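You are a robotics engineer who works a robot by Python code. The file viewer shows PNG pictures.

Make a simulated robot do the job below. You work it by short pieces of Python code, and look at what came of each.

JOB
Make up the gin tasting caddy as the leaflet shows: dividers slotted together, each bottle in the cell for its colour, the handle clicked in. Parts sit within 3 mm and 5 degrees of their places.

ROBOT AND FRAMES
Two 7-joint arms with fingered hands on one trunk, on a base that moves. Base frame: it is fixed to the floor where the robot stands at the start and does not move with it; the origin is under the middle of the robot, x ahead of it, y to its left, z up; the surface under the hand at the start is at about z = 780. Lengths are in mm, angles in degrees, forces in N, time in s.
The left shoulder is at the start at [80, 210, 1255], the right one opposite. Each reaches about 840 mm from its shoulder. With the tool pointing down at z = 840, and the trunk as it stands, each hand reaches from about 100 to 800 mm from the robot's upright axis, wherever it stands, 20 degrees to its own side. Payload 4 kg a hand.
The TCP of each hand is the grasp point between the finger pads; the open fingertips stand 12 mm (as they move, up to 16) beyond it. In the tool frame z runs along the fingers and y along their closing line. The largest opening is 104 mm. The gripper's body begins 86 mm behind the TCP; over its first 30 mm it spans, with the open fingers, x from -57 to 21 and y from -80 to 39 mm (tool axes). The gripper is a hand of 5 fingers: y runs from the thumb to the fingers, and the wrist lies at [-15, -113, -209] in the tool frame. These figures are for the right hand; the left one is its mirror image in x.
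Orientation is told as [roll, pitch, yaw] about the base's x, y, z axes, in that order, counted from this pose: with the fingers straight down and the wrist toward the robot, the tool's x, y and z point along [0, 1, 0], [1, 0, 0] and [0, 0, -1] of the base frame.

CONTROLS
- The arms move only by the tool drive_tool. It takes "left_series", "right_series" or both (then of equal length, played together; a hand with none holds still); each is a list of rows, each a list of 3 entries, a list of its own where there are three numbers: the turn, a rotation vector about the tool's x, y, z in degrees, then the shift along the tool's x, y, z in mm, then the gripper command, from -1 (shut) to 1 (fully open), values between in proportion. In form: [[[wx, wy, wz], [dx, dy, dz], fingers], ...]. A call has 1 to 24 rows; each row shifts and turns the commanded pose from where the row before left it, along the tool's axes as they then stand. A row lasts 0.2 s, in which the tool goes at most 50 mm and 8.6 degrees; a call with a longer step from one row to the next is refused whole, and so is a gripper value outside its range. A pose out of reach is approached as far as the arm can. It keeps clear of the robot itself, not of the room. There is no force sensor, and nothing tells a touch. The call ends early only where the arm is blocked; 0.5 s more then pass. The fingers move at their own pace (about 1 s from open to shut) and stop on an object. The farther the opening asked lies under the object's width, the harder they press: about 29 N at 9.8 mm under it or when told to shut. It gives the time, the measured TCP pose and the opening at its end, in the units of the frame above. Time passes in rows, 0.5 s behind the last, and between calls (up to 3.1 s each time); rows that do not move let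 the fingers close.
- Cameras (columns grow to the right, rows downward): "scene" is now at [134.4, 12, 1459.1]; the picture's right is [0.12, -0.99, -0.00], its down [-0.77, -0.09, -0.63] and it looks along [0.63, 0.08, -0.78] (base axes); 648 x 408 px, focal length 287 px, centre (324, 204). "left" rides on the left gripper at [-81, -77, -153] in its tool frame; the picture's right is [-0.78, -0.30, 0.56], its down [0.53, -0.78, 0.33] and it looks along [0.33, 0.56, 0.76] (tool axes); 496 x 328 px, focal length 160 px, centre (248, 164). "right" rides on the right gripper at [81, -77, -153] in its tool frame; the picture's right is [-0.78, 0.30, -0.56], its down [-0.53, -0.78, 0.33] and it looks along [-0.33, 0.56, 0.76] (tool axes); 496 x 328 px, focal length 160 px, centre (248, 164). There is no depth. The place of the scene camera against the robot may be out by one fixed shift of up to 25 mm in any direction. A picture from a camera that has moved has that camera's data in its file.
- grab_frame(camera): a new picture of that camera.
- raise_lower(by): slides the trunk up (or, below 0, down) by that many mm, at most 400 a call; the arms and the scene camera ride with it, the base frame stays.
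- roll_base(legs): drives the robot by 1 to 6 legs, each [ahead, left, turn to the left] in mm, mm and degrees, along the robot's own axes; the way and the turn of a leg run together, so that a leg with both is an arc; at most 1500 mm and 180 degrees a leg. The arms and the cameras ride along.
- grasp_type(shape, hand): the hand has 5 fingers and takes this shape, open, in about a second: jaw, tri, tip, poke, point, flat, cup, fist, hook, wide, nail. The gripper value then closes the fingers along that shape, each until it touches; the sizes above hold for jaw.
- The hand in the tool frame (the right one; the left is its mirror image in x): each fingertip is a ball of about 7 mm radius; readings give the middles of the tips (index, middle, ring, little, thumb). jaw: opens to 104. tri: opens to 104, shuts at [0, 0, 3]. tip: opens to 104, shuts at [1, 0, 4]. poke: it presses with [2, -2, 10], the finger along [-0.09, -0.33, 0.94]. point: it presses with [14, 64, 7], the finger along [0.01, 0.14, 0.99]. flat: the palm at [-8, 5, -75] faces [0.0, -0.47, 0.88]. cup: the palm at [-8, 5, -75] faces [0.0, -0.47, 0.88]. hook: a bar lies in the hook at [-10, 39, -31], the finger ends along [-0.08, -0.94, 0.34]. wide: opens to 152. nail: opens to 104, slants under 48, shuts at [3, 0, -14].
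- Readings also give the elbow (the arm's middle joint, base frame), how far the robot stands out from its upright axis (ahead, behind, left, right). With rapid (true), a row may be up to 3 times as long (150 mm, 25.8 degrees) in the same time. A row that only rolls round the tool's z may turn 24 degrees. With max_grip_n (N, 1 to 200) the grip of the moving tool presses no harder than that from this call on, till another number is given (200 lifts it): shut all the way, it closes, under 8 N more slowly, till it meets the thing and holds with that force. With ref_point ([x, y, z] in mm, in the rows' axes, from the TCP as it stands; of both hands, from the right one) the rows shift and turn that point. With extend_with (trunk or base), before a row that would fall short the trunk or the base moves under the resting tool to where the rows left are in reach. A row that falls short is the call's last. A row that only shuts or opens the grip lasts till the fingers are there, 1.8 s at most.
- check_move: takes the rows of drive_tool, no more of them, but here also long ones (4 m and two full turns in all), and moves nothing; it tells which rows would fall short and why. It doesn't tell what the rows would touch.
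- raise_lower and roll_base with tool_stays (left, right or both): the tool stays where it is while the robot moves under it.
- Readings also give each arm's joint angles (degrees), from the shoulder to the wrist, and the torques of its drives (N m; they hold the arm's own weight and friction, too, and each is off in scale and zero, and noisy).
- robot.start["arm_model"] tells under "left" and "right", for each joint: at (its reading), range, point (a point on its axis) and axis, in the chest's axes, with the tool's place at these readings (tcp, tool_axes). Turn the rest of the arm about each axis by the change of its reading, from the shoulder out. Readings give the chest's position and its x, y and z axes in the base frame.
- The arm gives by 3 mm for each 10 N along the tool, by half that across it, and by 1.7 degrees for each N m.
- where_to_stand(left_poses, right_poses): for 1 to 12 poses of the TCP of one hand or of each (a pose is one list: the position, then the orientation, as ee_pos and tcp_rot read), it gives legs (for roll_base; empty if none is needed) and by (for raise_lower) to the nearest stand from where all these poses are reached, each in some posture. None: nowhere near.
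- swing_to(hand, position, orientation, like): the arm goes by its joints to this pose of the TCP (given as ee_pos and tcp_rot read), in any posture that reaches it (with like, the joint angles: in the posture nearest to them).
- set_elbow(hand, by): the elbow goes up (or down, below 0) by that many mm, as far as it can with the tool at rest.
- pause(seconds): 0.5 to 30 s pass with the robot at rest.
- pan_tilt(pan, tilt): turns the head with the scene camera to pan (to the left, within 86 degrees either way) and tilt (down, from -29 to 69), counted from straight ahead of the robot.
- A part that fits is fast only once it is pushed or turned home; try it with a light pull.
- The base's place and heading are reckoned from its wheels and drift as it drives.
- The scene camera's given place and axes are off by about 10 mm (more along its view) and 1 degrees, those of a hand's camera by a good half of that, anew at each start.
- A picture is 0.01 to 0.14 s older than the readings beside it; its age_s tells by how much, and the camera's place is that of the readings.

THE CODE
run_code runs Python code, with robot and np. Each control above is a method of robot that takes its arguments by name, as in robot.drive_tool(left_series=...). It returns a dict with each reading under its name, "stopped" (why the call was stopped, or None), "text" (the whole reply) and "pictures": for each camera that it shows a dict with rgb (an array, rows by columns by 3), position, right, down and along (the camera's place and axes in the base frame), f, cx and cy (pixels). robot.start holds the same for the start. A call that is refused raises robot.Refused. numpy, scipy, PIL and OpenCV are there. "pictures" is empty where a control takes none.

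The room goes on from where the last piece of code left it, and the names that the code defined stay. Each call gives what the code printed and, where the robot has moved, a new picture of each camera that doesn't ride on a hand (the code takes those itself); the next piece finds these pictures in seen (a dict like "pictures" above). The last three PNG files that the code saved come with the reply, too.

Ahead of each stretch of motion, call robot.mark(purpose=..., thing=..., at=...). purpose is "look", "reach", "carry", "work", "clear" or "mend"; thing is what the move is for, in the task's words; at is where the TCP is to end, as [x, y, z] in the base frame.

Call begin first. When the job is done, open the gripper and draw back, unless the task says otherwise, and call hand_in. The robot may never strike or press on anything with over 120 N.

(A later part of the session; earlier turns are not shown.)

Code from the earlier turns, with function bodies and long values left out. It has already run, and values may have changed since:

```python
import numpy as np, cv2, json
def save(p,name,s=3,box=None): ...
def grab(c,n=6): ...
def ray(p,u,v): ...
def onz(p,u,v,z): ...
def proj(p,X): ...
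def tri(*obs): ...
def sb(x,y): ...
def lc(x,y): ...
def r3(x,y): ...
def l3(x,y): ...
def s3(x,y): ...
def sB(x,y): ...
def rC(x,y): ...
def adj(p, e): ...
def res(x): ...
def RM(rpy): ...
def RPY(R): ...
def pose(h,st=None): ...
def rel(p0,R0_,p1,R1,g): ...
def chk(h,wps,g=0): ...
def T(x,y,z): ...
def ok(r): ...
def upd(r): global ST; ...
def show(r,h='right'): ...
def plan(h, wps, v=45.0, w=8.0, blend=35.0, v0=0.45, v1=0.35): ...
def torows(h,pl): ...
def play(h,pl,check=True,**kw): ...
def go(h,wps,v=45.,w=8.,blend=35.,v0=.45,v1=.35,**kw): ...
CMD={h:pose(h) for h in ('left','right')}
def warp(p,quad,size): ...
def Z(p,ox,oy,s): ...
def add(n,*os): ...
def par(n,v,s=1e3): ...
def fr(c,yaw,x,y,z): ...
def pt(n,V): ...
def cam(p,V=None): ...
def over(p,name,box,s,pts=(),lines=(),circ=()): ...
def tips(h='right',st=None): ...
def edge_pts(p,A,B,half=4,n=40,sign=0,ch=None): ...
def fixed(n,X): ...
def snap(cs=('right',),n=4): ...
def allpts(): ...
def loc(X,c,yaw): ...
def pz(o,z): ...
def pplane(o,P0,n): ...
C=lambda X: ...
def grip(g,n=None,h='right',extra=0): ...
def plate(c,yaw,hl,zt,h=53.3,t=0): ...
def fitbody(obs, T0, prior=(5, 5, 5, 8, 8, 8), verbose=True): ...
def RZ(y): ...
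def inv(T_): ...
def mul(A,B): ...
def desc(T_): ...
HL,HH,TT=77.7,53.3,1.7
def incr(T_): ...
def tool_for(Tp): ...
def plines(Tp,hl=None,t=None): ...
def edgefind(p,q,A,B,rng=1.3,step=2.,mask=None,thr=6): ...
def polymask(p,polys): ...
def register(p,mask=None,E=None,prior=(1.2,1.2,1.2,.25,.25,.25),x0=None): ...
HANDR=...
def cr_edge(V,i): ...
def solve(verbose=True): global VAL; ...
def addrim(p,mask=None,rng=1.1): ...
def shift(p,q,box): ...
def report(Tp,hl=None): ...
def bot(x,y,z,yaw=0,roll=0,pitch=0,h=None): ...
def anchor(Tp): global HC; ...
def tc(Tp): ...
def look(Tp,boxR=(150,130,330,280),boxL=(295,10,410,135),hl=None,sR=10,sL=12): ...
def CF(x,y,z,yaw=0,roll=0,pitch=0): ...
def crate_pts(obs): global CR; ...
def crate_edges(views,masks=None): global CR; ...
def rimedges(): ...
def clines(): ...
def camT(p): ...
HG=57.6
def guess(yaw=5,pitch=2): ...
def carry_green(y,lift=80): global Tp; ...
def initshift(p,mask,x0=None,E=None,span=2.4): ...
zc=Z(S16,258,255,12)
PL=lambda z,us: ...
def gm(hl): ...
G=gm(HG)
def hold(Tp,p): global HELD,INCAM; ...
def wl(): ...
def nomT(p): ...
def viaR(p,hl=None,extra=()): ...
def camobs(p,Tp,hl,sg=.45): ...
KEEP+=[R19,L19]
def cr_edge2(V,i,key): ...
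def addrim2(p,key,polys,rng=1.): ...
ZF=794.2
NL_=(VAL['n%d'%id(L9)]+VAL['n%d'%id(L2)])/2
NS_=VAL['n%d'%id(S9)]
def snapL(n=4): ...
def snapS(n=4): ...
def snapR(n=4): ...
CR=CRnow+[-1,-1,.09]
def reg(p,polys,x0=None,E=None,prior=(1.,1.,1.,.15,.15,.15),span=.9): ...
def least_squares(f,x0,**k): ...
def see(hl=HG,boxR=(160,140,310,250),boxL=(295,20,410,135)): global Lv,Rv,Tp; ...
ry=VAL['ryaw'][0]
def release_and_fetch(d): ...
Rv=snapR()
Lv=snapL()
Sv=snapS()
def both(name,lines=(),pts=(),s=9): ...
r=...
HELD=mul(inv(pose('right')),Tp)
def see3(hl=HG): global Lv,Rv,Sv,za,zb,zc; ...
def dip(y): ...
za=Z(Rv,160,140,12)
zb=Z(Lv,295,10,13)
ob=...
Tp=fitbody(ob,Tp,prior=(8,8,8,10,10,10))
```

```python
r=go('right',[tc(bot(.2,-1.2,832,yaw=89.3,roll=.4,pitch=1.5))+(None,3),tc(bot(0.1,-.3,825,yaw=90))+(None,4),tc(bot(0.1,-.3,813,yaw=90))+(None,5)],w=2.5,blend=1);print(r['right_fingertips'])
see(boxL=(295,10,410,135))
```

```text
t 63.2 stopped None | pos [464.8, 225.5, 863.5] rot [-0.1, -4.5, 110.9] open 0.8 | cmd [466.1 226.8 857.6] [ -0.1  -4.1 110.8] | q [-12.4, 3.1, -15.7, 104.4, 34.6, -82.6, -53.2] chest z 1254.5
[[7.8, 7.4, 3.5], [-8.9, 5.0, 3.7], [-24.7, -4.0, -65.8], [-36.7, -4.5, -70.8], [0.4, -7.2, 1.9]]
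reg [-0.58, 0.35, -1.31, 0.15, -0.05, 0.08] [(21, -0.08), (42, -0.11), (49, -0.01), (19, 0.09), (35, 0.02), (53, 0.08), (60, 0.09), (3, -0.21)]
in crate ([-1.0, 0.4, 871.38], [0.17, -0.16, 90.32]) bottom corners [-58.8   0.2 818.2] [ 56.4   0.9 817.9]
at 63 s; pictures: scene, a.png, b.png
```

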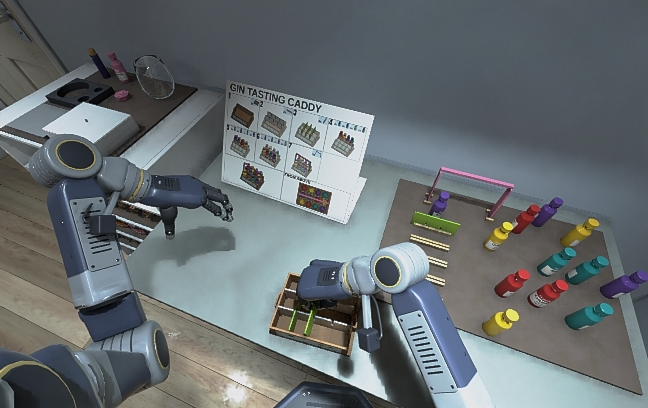

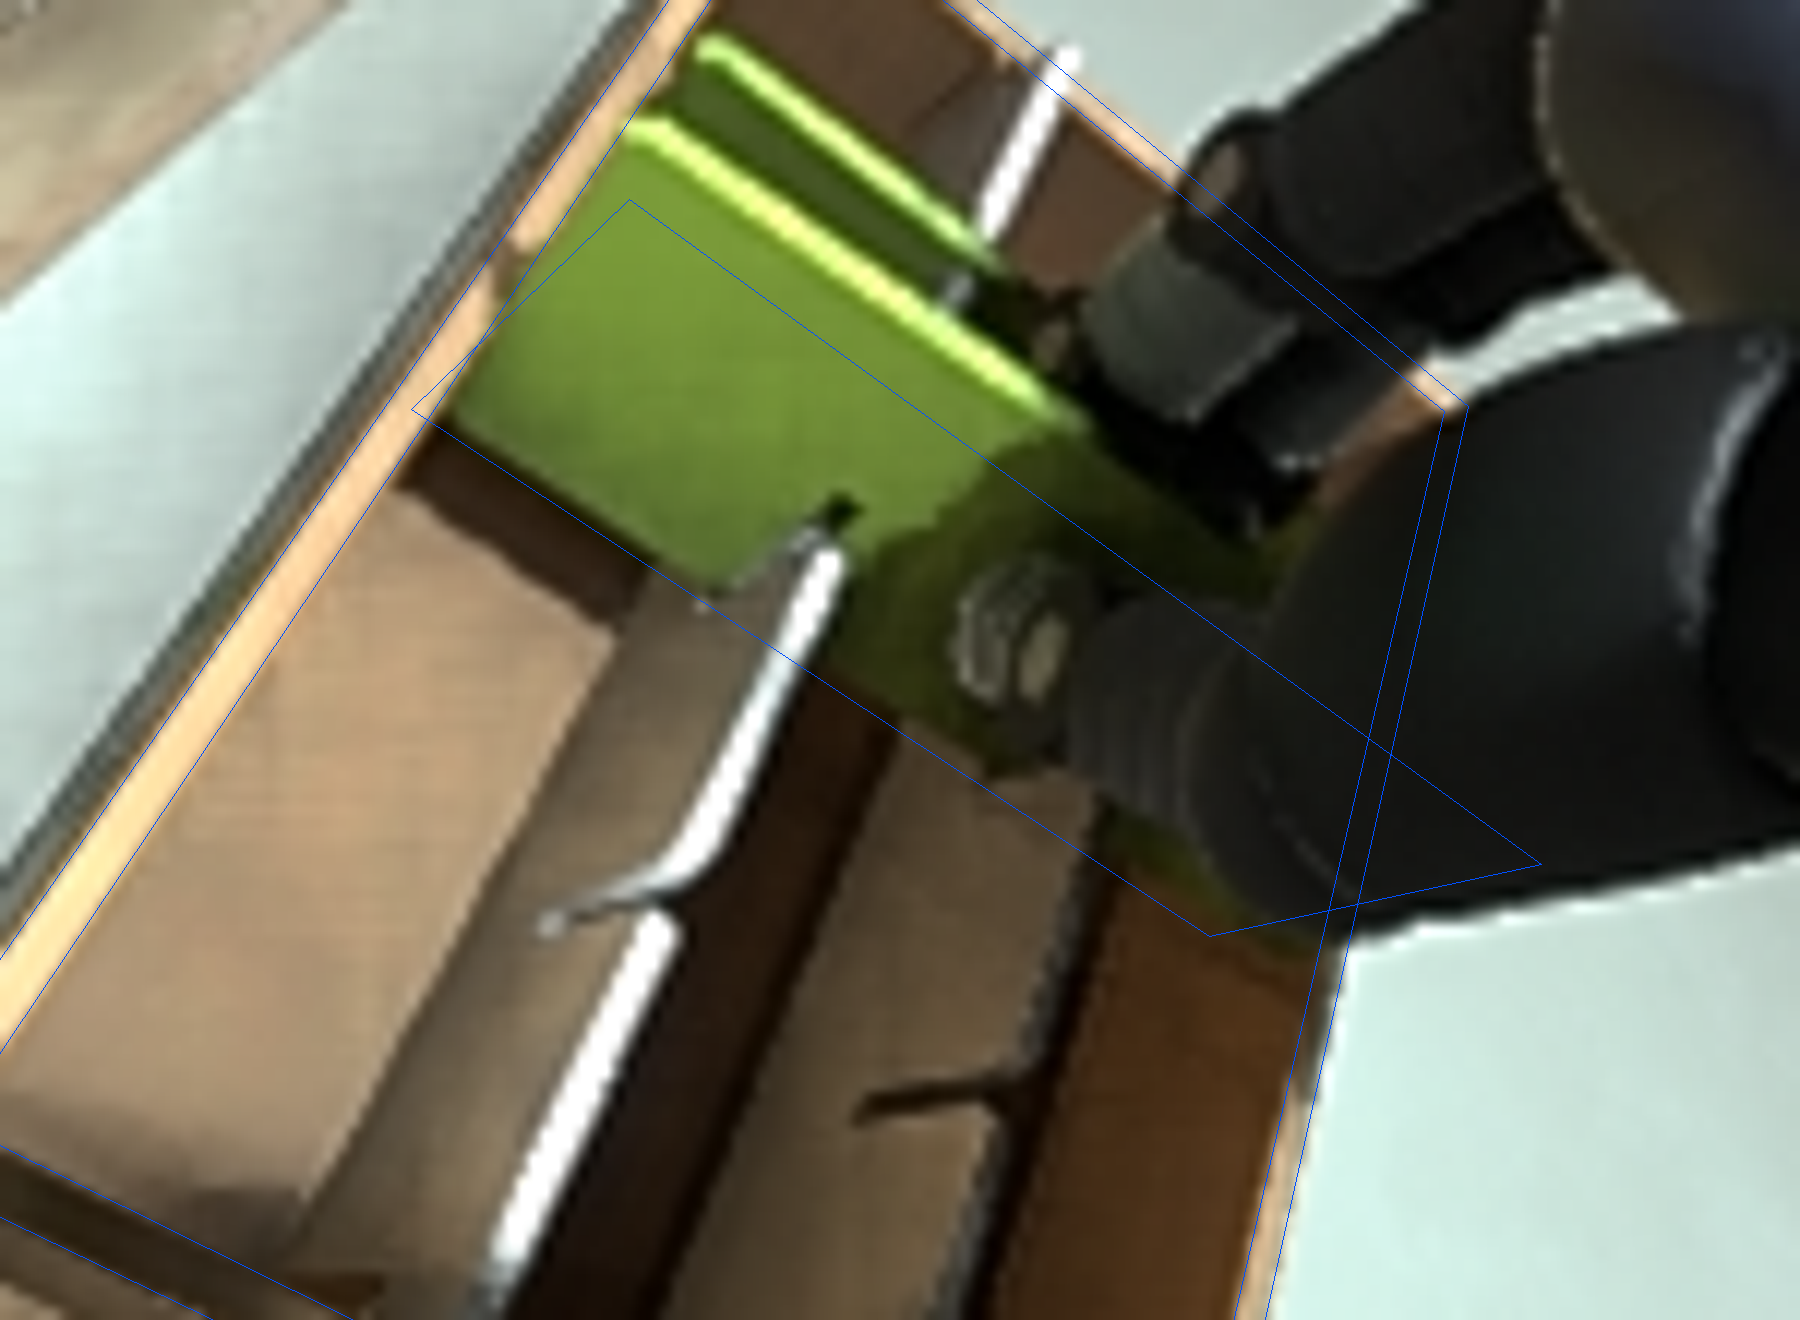

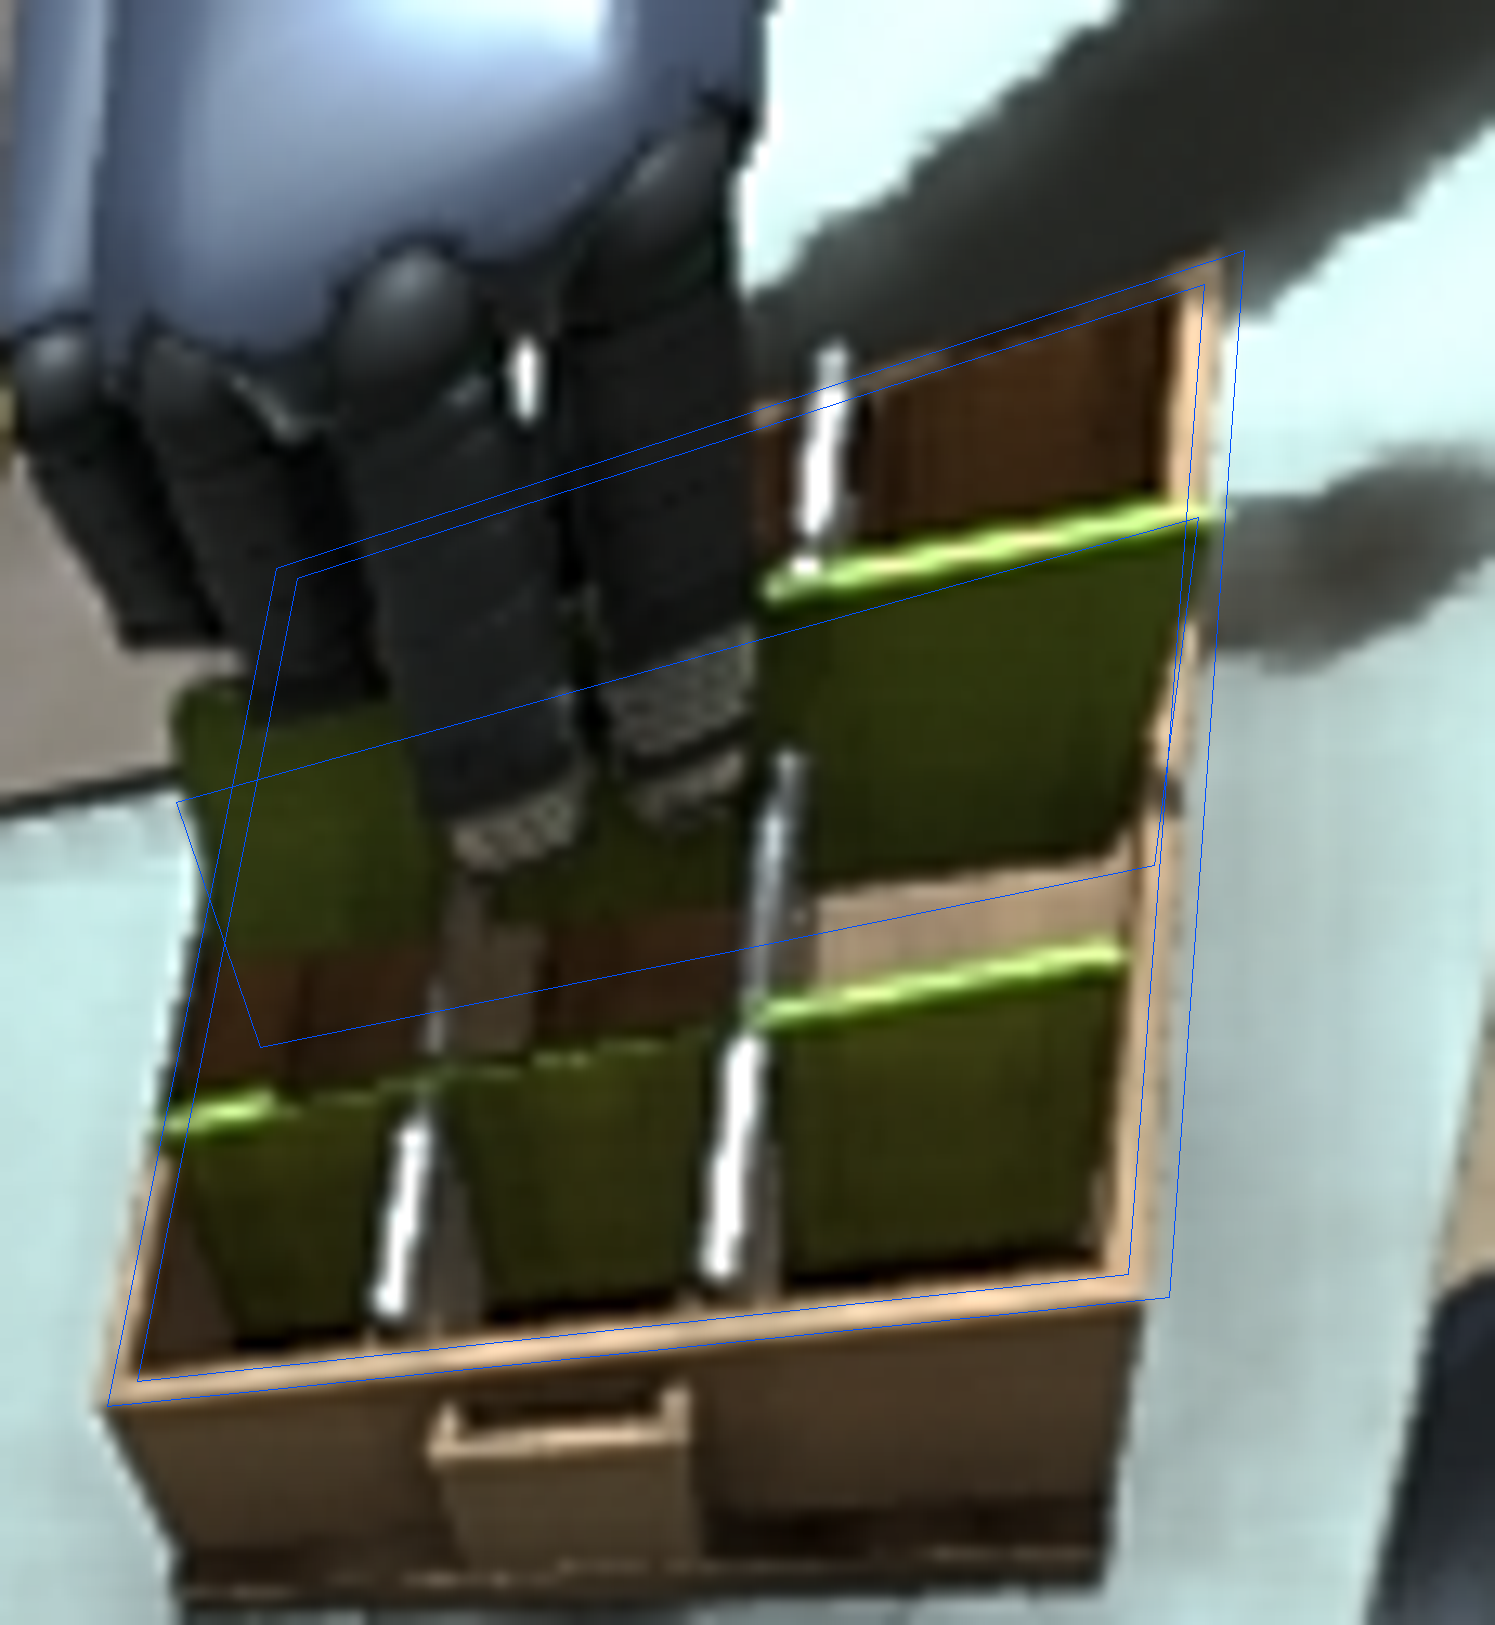

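```python
za=Z(Rv,160,140,12);zb=Z(Lv,295,10,13)
crate_pts([('NR',zb(1208,272)),('NL',zb(1122,1290)),('FL',zb(115,1395))])
VAL['n%d'%id(Rv)]=np.zeros(6);reg(Rv,[HANDR,PL(za,[(625,120),(440,425),(1300,970),(1550,800)])])
ob=[(za(625,122),(0,HG,0)),(za(842,508),(-TT,20,-27),.9),(za(1030,395),G['TOP']),(za(470,440),G['BN']),(za(640,555),G['BN']),(za(900,720),G['BN']),(za(1250,940),G['BN']),
(zb(1228,512),(0,HG,0)),(zb(780,587),G['TOP']),(zb(1112,850),(TT,HG,-HH),.6),(zb(850,893),G['BF']),(zb(600,915),G['BF']),(zb(260,957),G['BF']),(zb(175,695),(0,-HG,0))]
Tp=fitbody(ob,Tp,prior=(10,10,10,10,10,10));report(Tp,HG);hold(Tp,Rv)
up=CMD['right'][0]+[0,0,13]
robot.mark(purpose='mend',thing='cross divider',at=list(map(float,up)))
r=go('right',[(up,None,None)],v=7);print(r['right_fingertips'])
Tp=mul(pose('right'),HELD);see3()
```

```text
crate [466.58, 227.18, 17.27] res [ 0.   0.1  0.2 -0.1 -0.4 -0.1]
reg [0.56, 1.1, -0.72, 0.05, 0.03, 0.19] [(21, -0.08), (42, -0.1), (44, -0.0), (19, 0.1), (33, 0.02), (54, 0.1), (63, 0.0), (3, -0.2)]
res [ 0.  -0.2 -0.2 -0.1 -0.7 -0.6  0.6  0.6  0.1 -0.6 -0.1  0.5  0.9  1.  -1.   0.1 -0.7 -0.1  0.2] 
sd [0.34, 0.27, 0.28, 0.34, 0.46, 0.29]
in crate ([-5.56, 1.54, 879.75], [-6.62, 4.21, 87.5]) bottom corners [-56.8  -0.6 820.3] [ 57.6  -4.6 833.6]
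in tool ([4.09, 3.16, 15.99], [-7.0, 8.7, -6.16])
t 64.4 stopped None | pos [465.3, 226.8, 872.9] rot [0.1, -4.3, 110.8] open 0.0 | cmd [466.1 226.8 870.6] [ -0.1  -4.1 110.8] | q [-12.6, 4.0, -15.8, 105.7, 34.5, -84.4, -51.7] chest z 1253.7
[[6.9, 5.3, 4.0], [-8.9, 5.0, 3.7], [-24.7, -4.0, -65.8], [-36.7, -4.5, -70.8], [-0.2, -7.1, 1.9]]
at 65 s; pictures: scene, a.png, b.png, c.png
```

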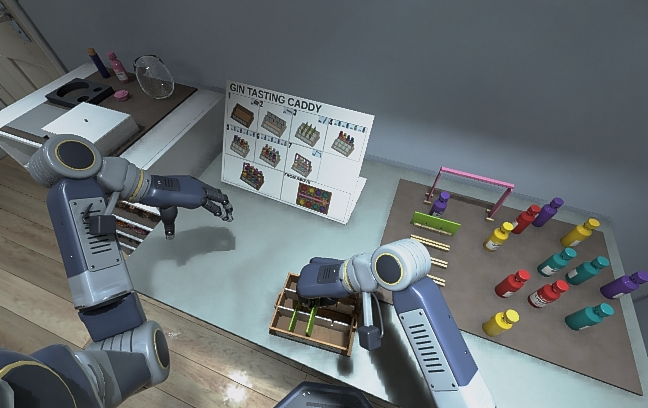

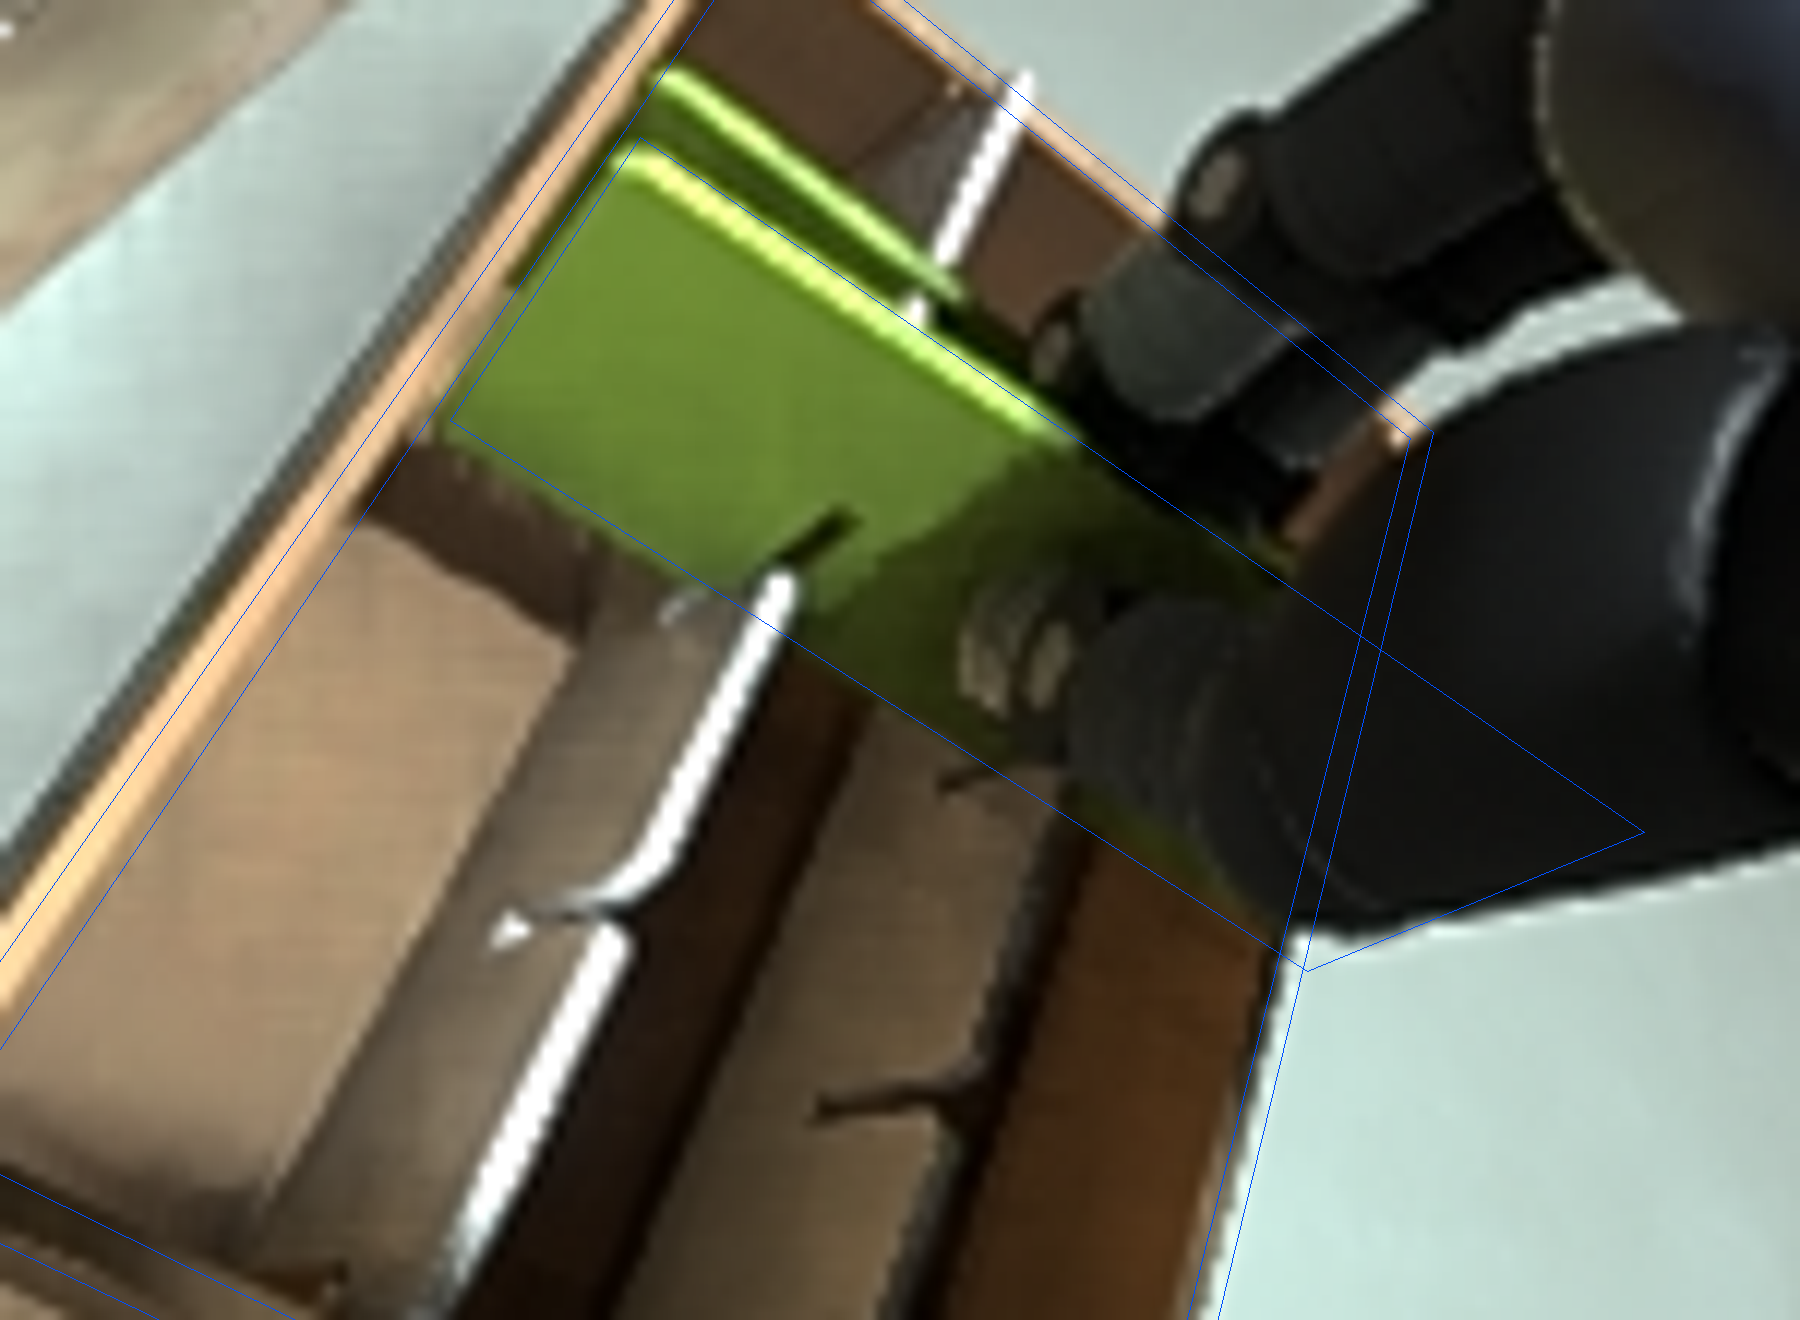

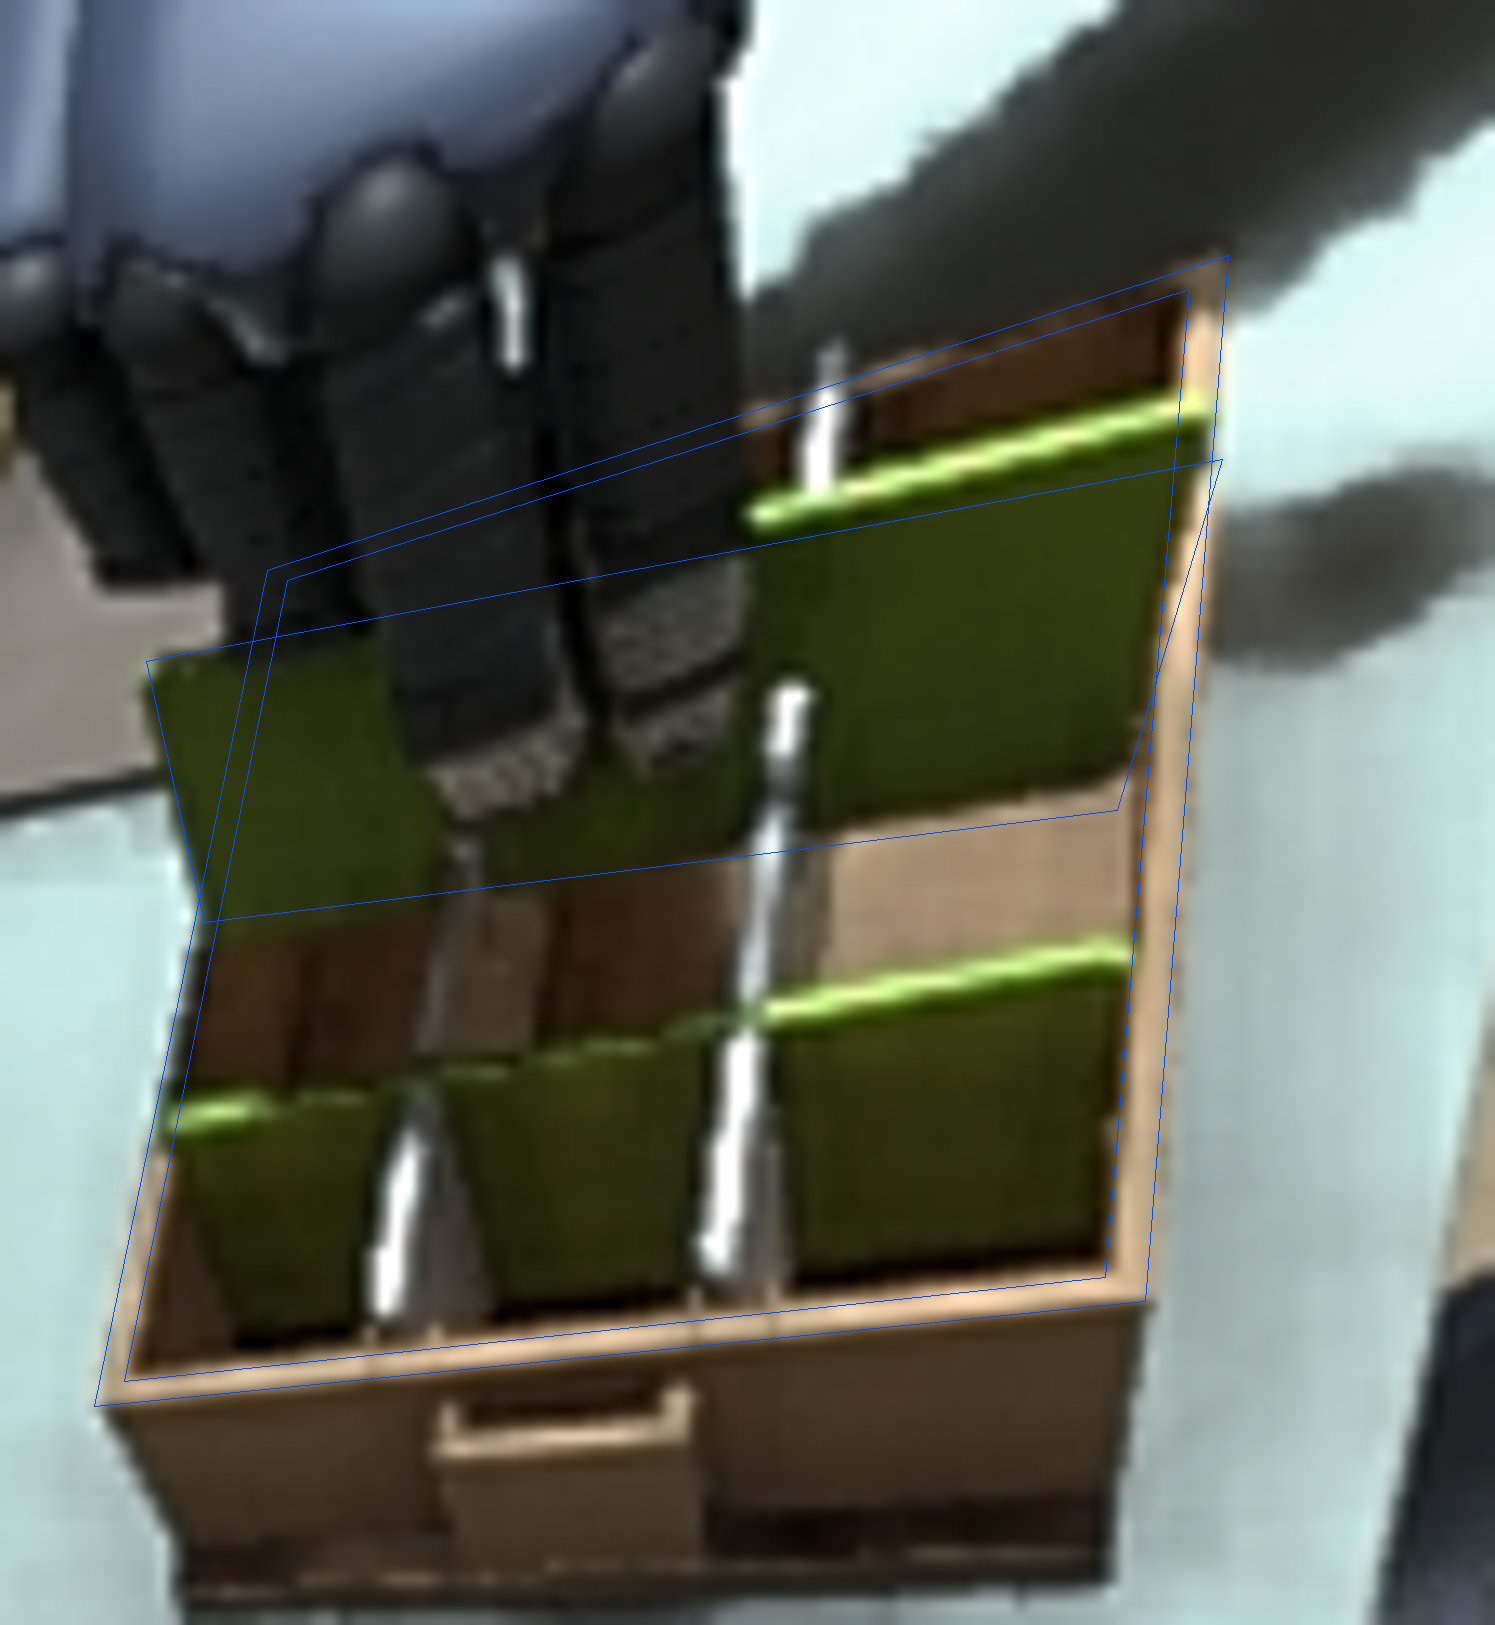

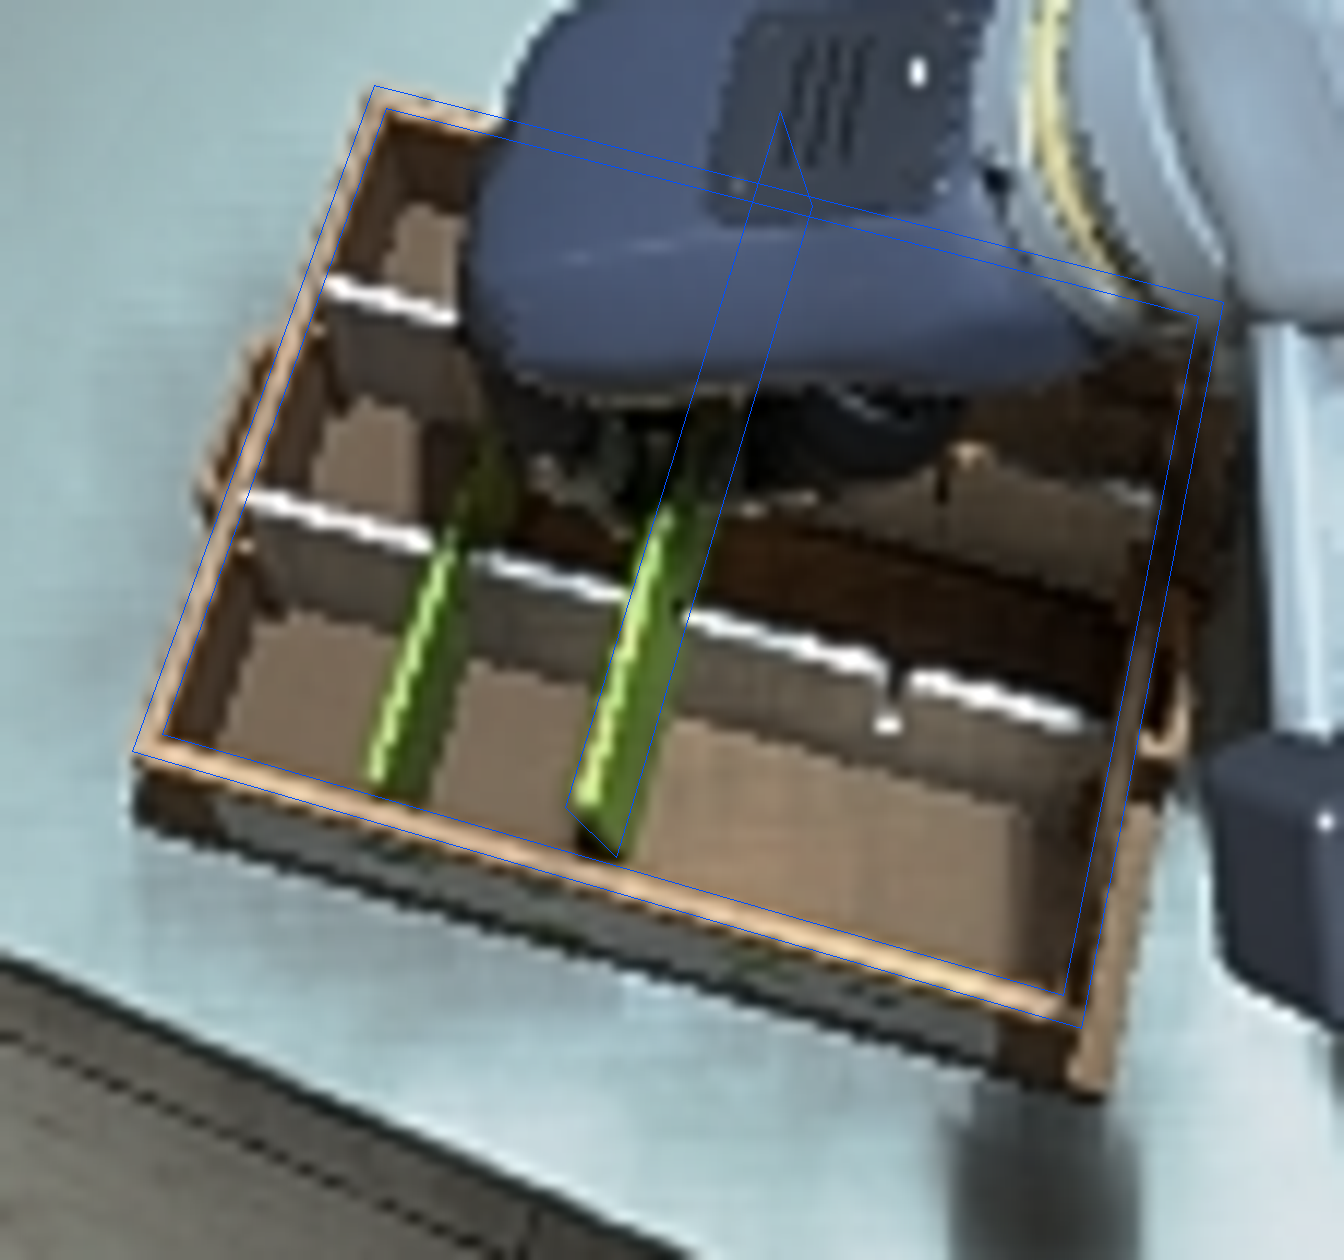

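```python
pR=[HANDR,PL(za,[(625,145),(435,430),(1290,950),(1550,800)])];pL=[PL(zb,[(0,0),(750,0),(750,500),(1215,395),(1125,780),(205,950),(140,680),(0,500)])];pS=[PL(zc,[(520,0),(1344,0),(1344,1050),(1200,900),(1230,350),(470,380)])]
crate_edges([Lv,Sv],[polymask(Lv,pL),polymask(Sv,pS)])
reg(Rv,pR,x0=[1.8,.3,0,0,0,0]);reg(Lv,pL,NL_);reg(Sv,pS,NS_)
ob=[(za(622,152),(0,HG,0)),(za(435,432),(-TT,HG,-HH),.6),(za(845,518),(-TT,20,-27),.9),(za(1030,420),G['TOP']),(za(640,555),G['BN']),(za(900,720),G['BN']),(za(1200,900),G['BN']),
(zb(1213,400),(0,HG,0)),(zb(765,515),G['TOP']),(zb(1122,777),(TT,HG,-HH),.6),(zb(850,828),G['BF']),(zb(600,878),G['BF']),(zb(260,938),G['BF']),(zb(207,948),(TT,-HG,-HH),.7),(zb(140,678),(0,-HG,0)),(zb(790,705),G['SN']),
(zc(585,808),(0,HG,0)),(zc(662,520),G['TOP']),(zc(620,862),(-TT,HG,-HH),.8),(zc(680,650),G['BN'])]
Tp=fitbody(ob,Tp,prior=(10,10,10,10,10,10));report(Tp,HG);hold(Tp,Rv)
def bright(p,g=.55):
    q=dict(p);q['rgb']=(255*(p['rgb']/255.)**g).astype(np.uint8);VAL['n%d'%id(q)]=VAL['n%d'%id(p)];KEEP.append(q);return q
over(bright(Rv),'a.png',(215,175,285,235),24,lines=plines(Tp,HG)+clines());over(bright(Lv),'b.png',(298,50,350,105),26,lines=plines(Tp,HG,-TT)+clines());
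```

```text
crate [466.17, 226.72, 17.41] n 328 med px 0.18
reg [0.86, 1.89, -1.26, 0.09, 0.06, 0.14] [(20, -0.06), (40, -0.02), (48, -0.02), (19, 0.09), (33, 0.04), (51, -0.01), (64, -0.01), (3, -0.11)]
reg [0.19, 0.31, 0.17, -0.0, 0.01, -0.01] [(9, -0.1), (11, 0.21), (20, 0.12), (38, 0.2), (12, -0.05), (12, 0.06), (24, -0.33), (40, -0.15)]
reg [0.08, 0.24, 0.08, -0.06, 0.06, 0.02] [(4, 0.0), (17, 0.09), (39, -0.11), (26, 0.02), (21, -0.1), (41, 0.11), (17, 0.02)]
res [ 1.3  0.5 -1.5 -0.7 -0.3  0.2 -0.2 -0.4  1.1  0.9  0.1  0.6  0.3  0.6  0.6  0.7 -0.3 -0.1  0.2 -0.1  0.5 -0.9  0.5  0.4 -0.9  0.   1.3  0.4 -1.6] 
sd [0.31, 0.23, 0.27, 0.31, 0.42, 0.3]
in crate ([-2.7, 0.42, 887.82], [-4.24, 2.77, 90.29]) bottom corners [-56.2  -2.6 830.5] [ 58.7  -1.6 839. ]
in tool ([1.31, 1.91, 14.86], [-4.58, 7.05, -3.13])
at 65 s; pictures: a.png, b.png
```

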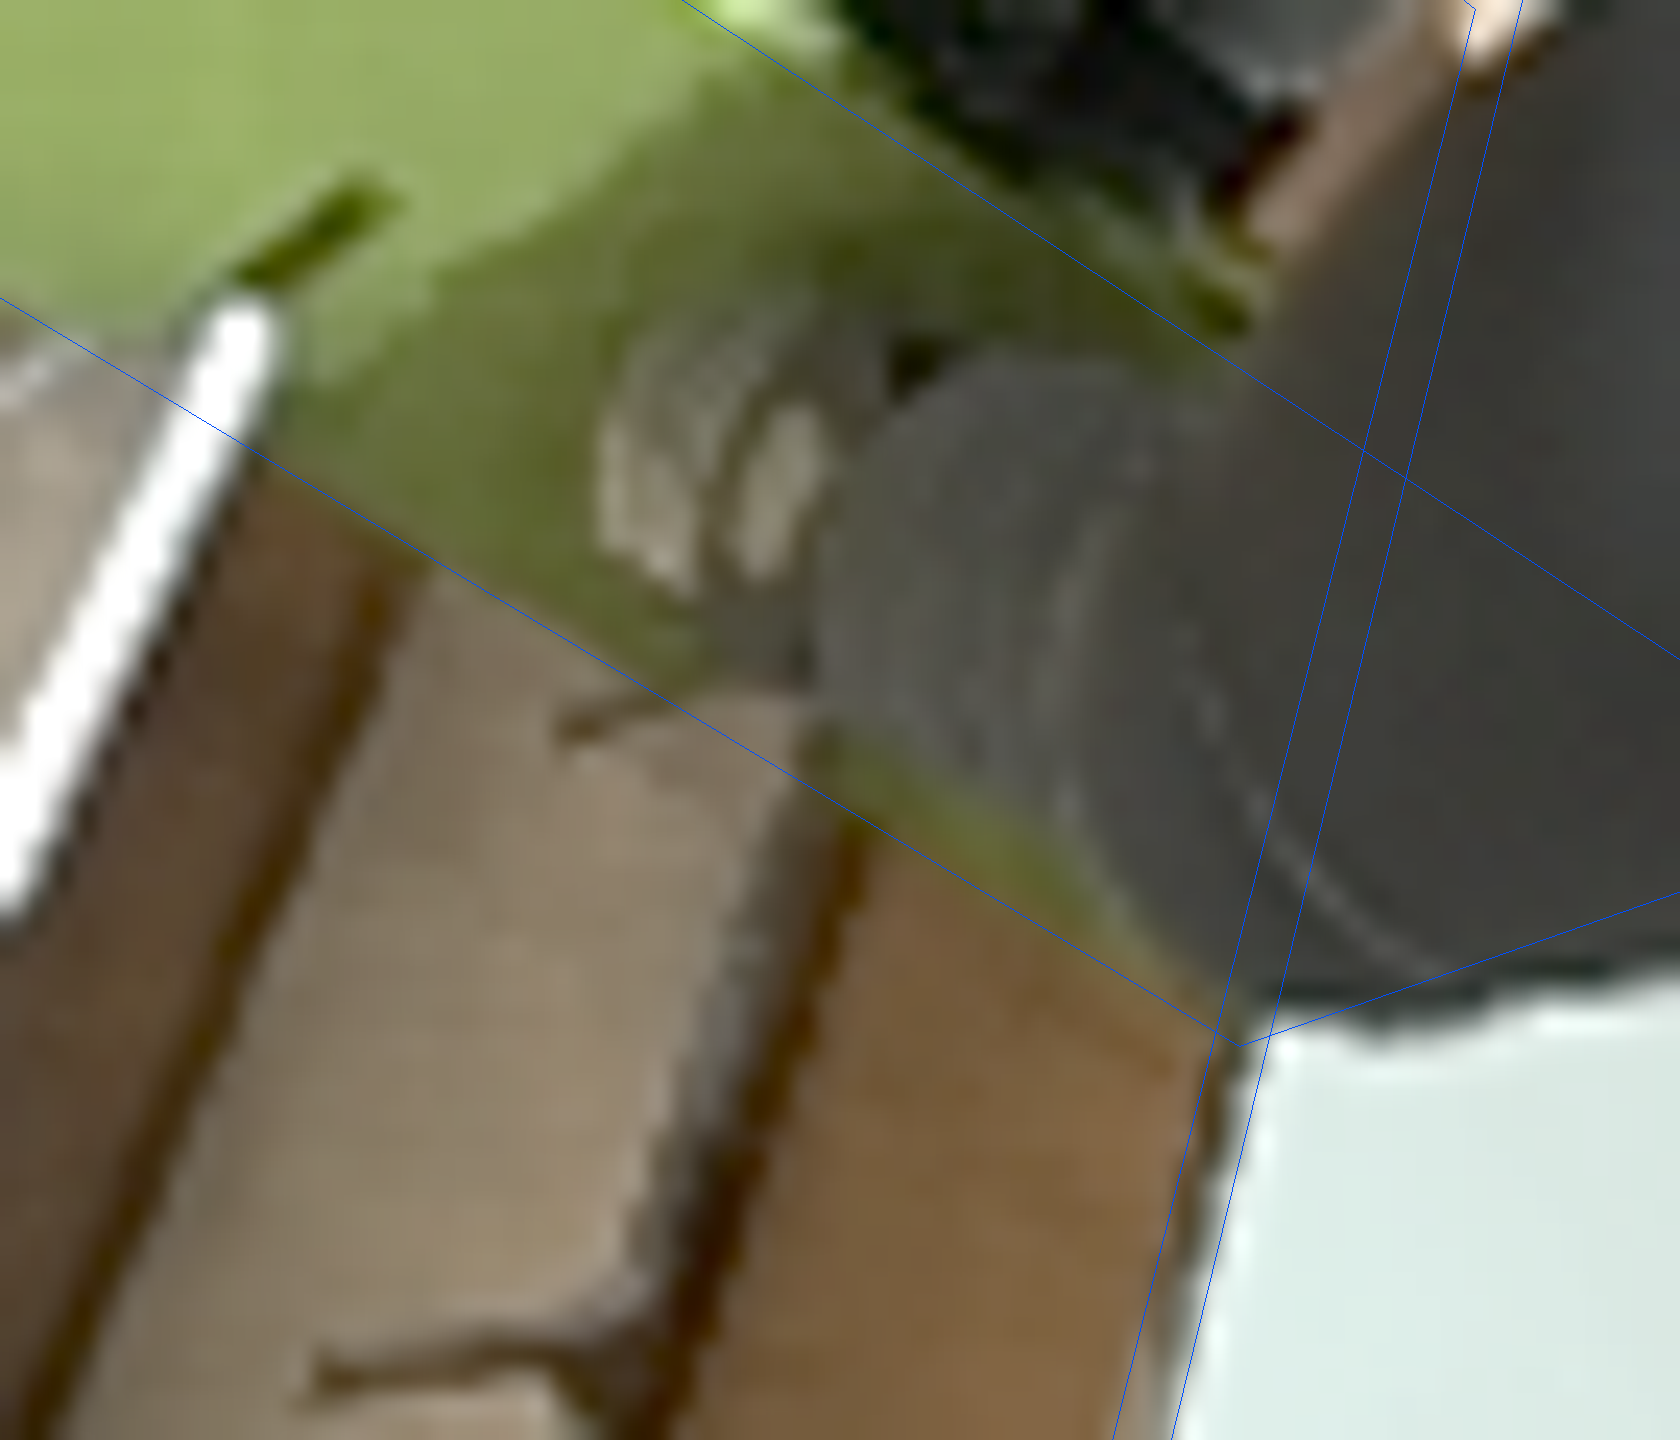

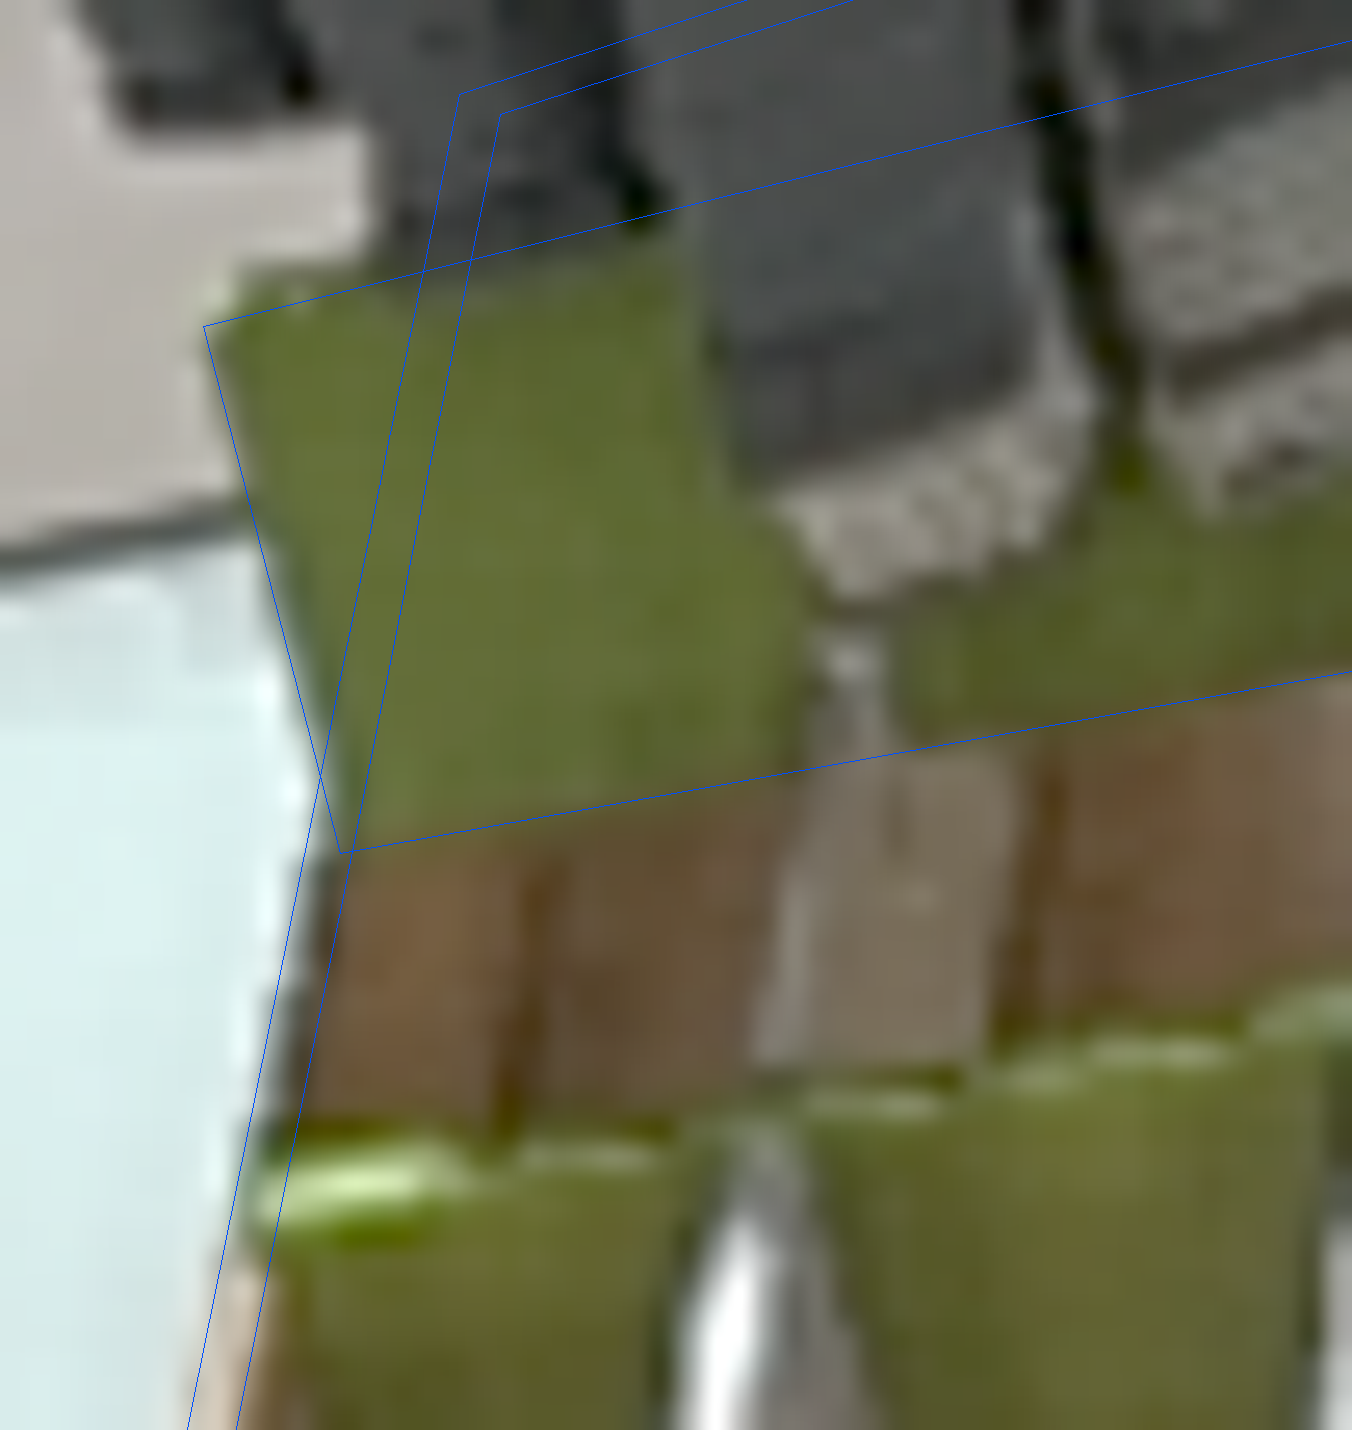

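```python
import inspect
print(CR, CMD.keys() if isinstance(CMD,dict) else CMD)
print(pose('right'))
```

```text
[466.2 226.7  17.4] dict_keys(['left', 'right'])
(array([465.3, 226.8, 872.9]), array([[-0.9, -0.4, -0. ],
       [-0.4,  0.9,  0.1],
       [ 0. ,  0.1, -1. ]]))
at 65 s; pictures: none, as the robot has not moved
```

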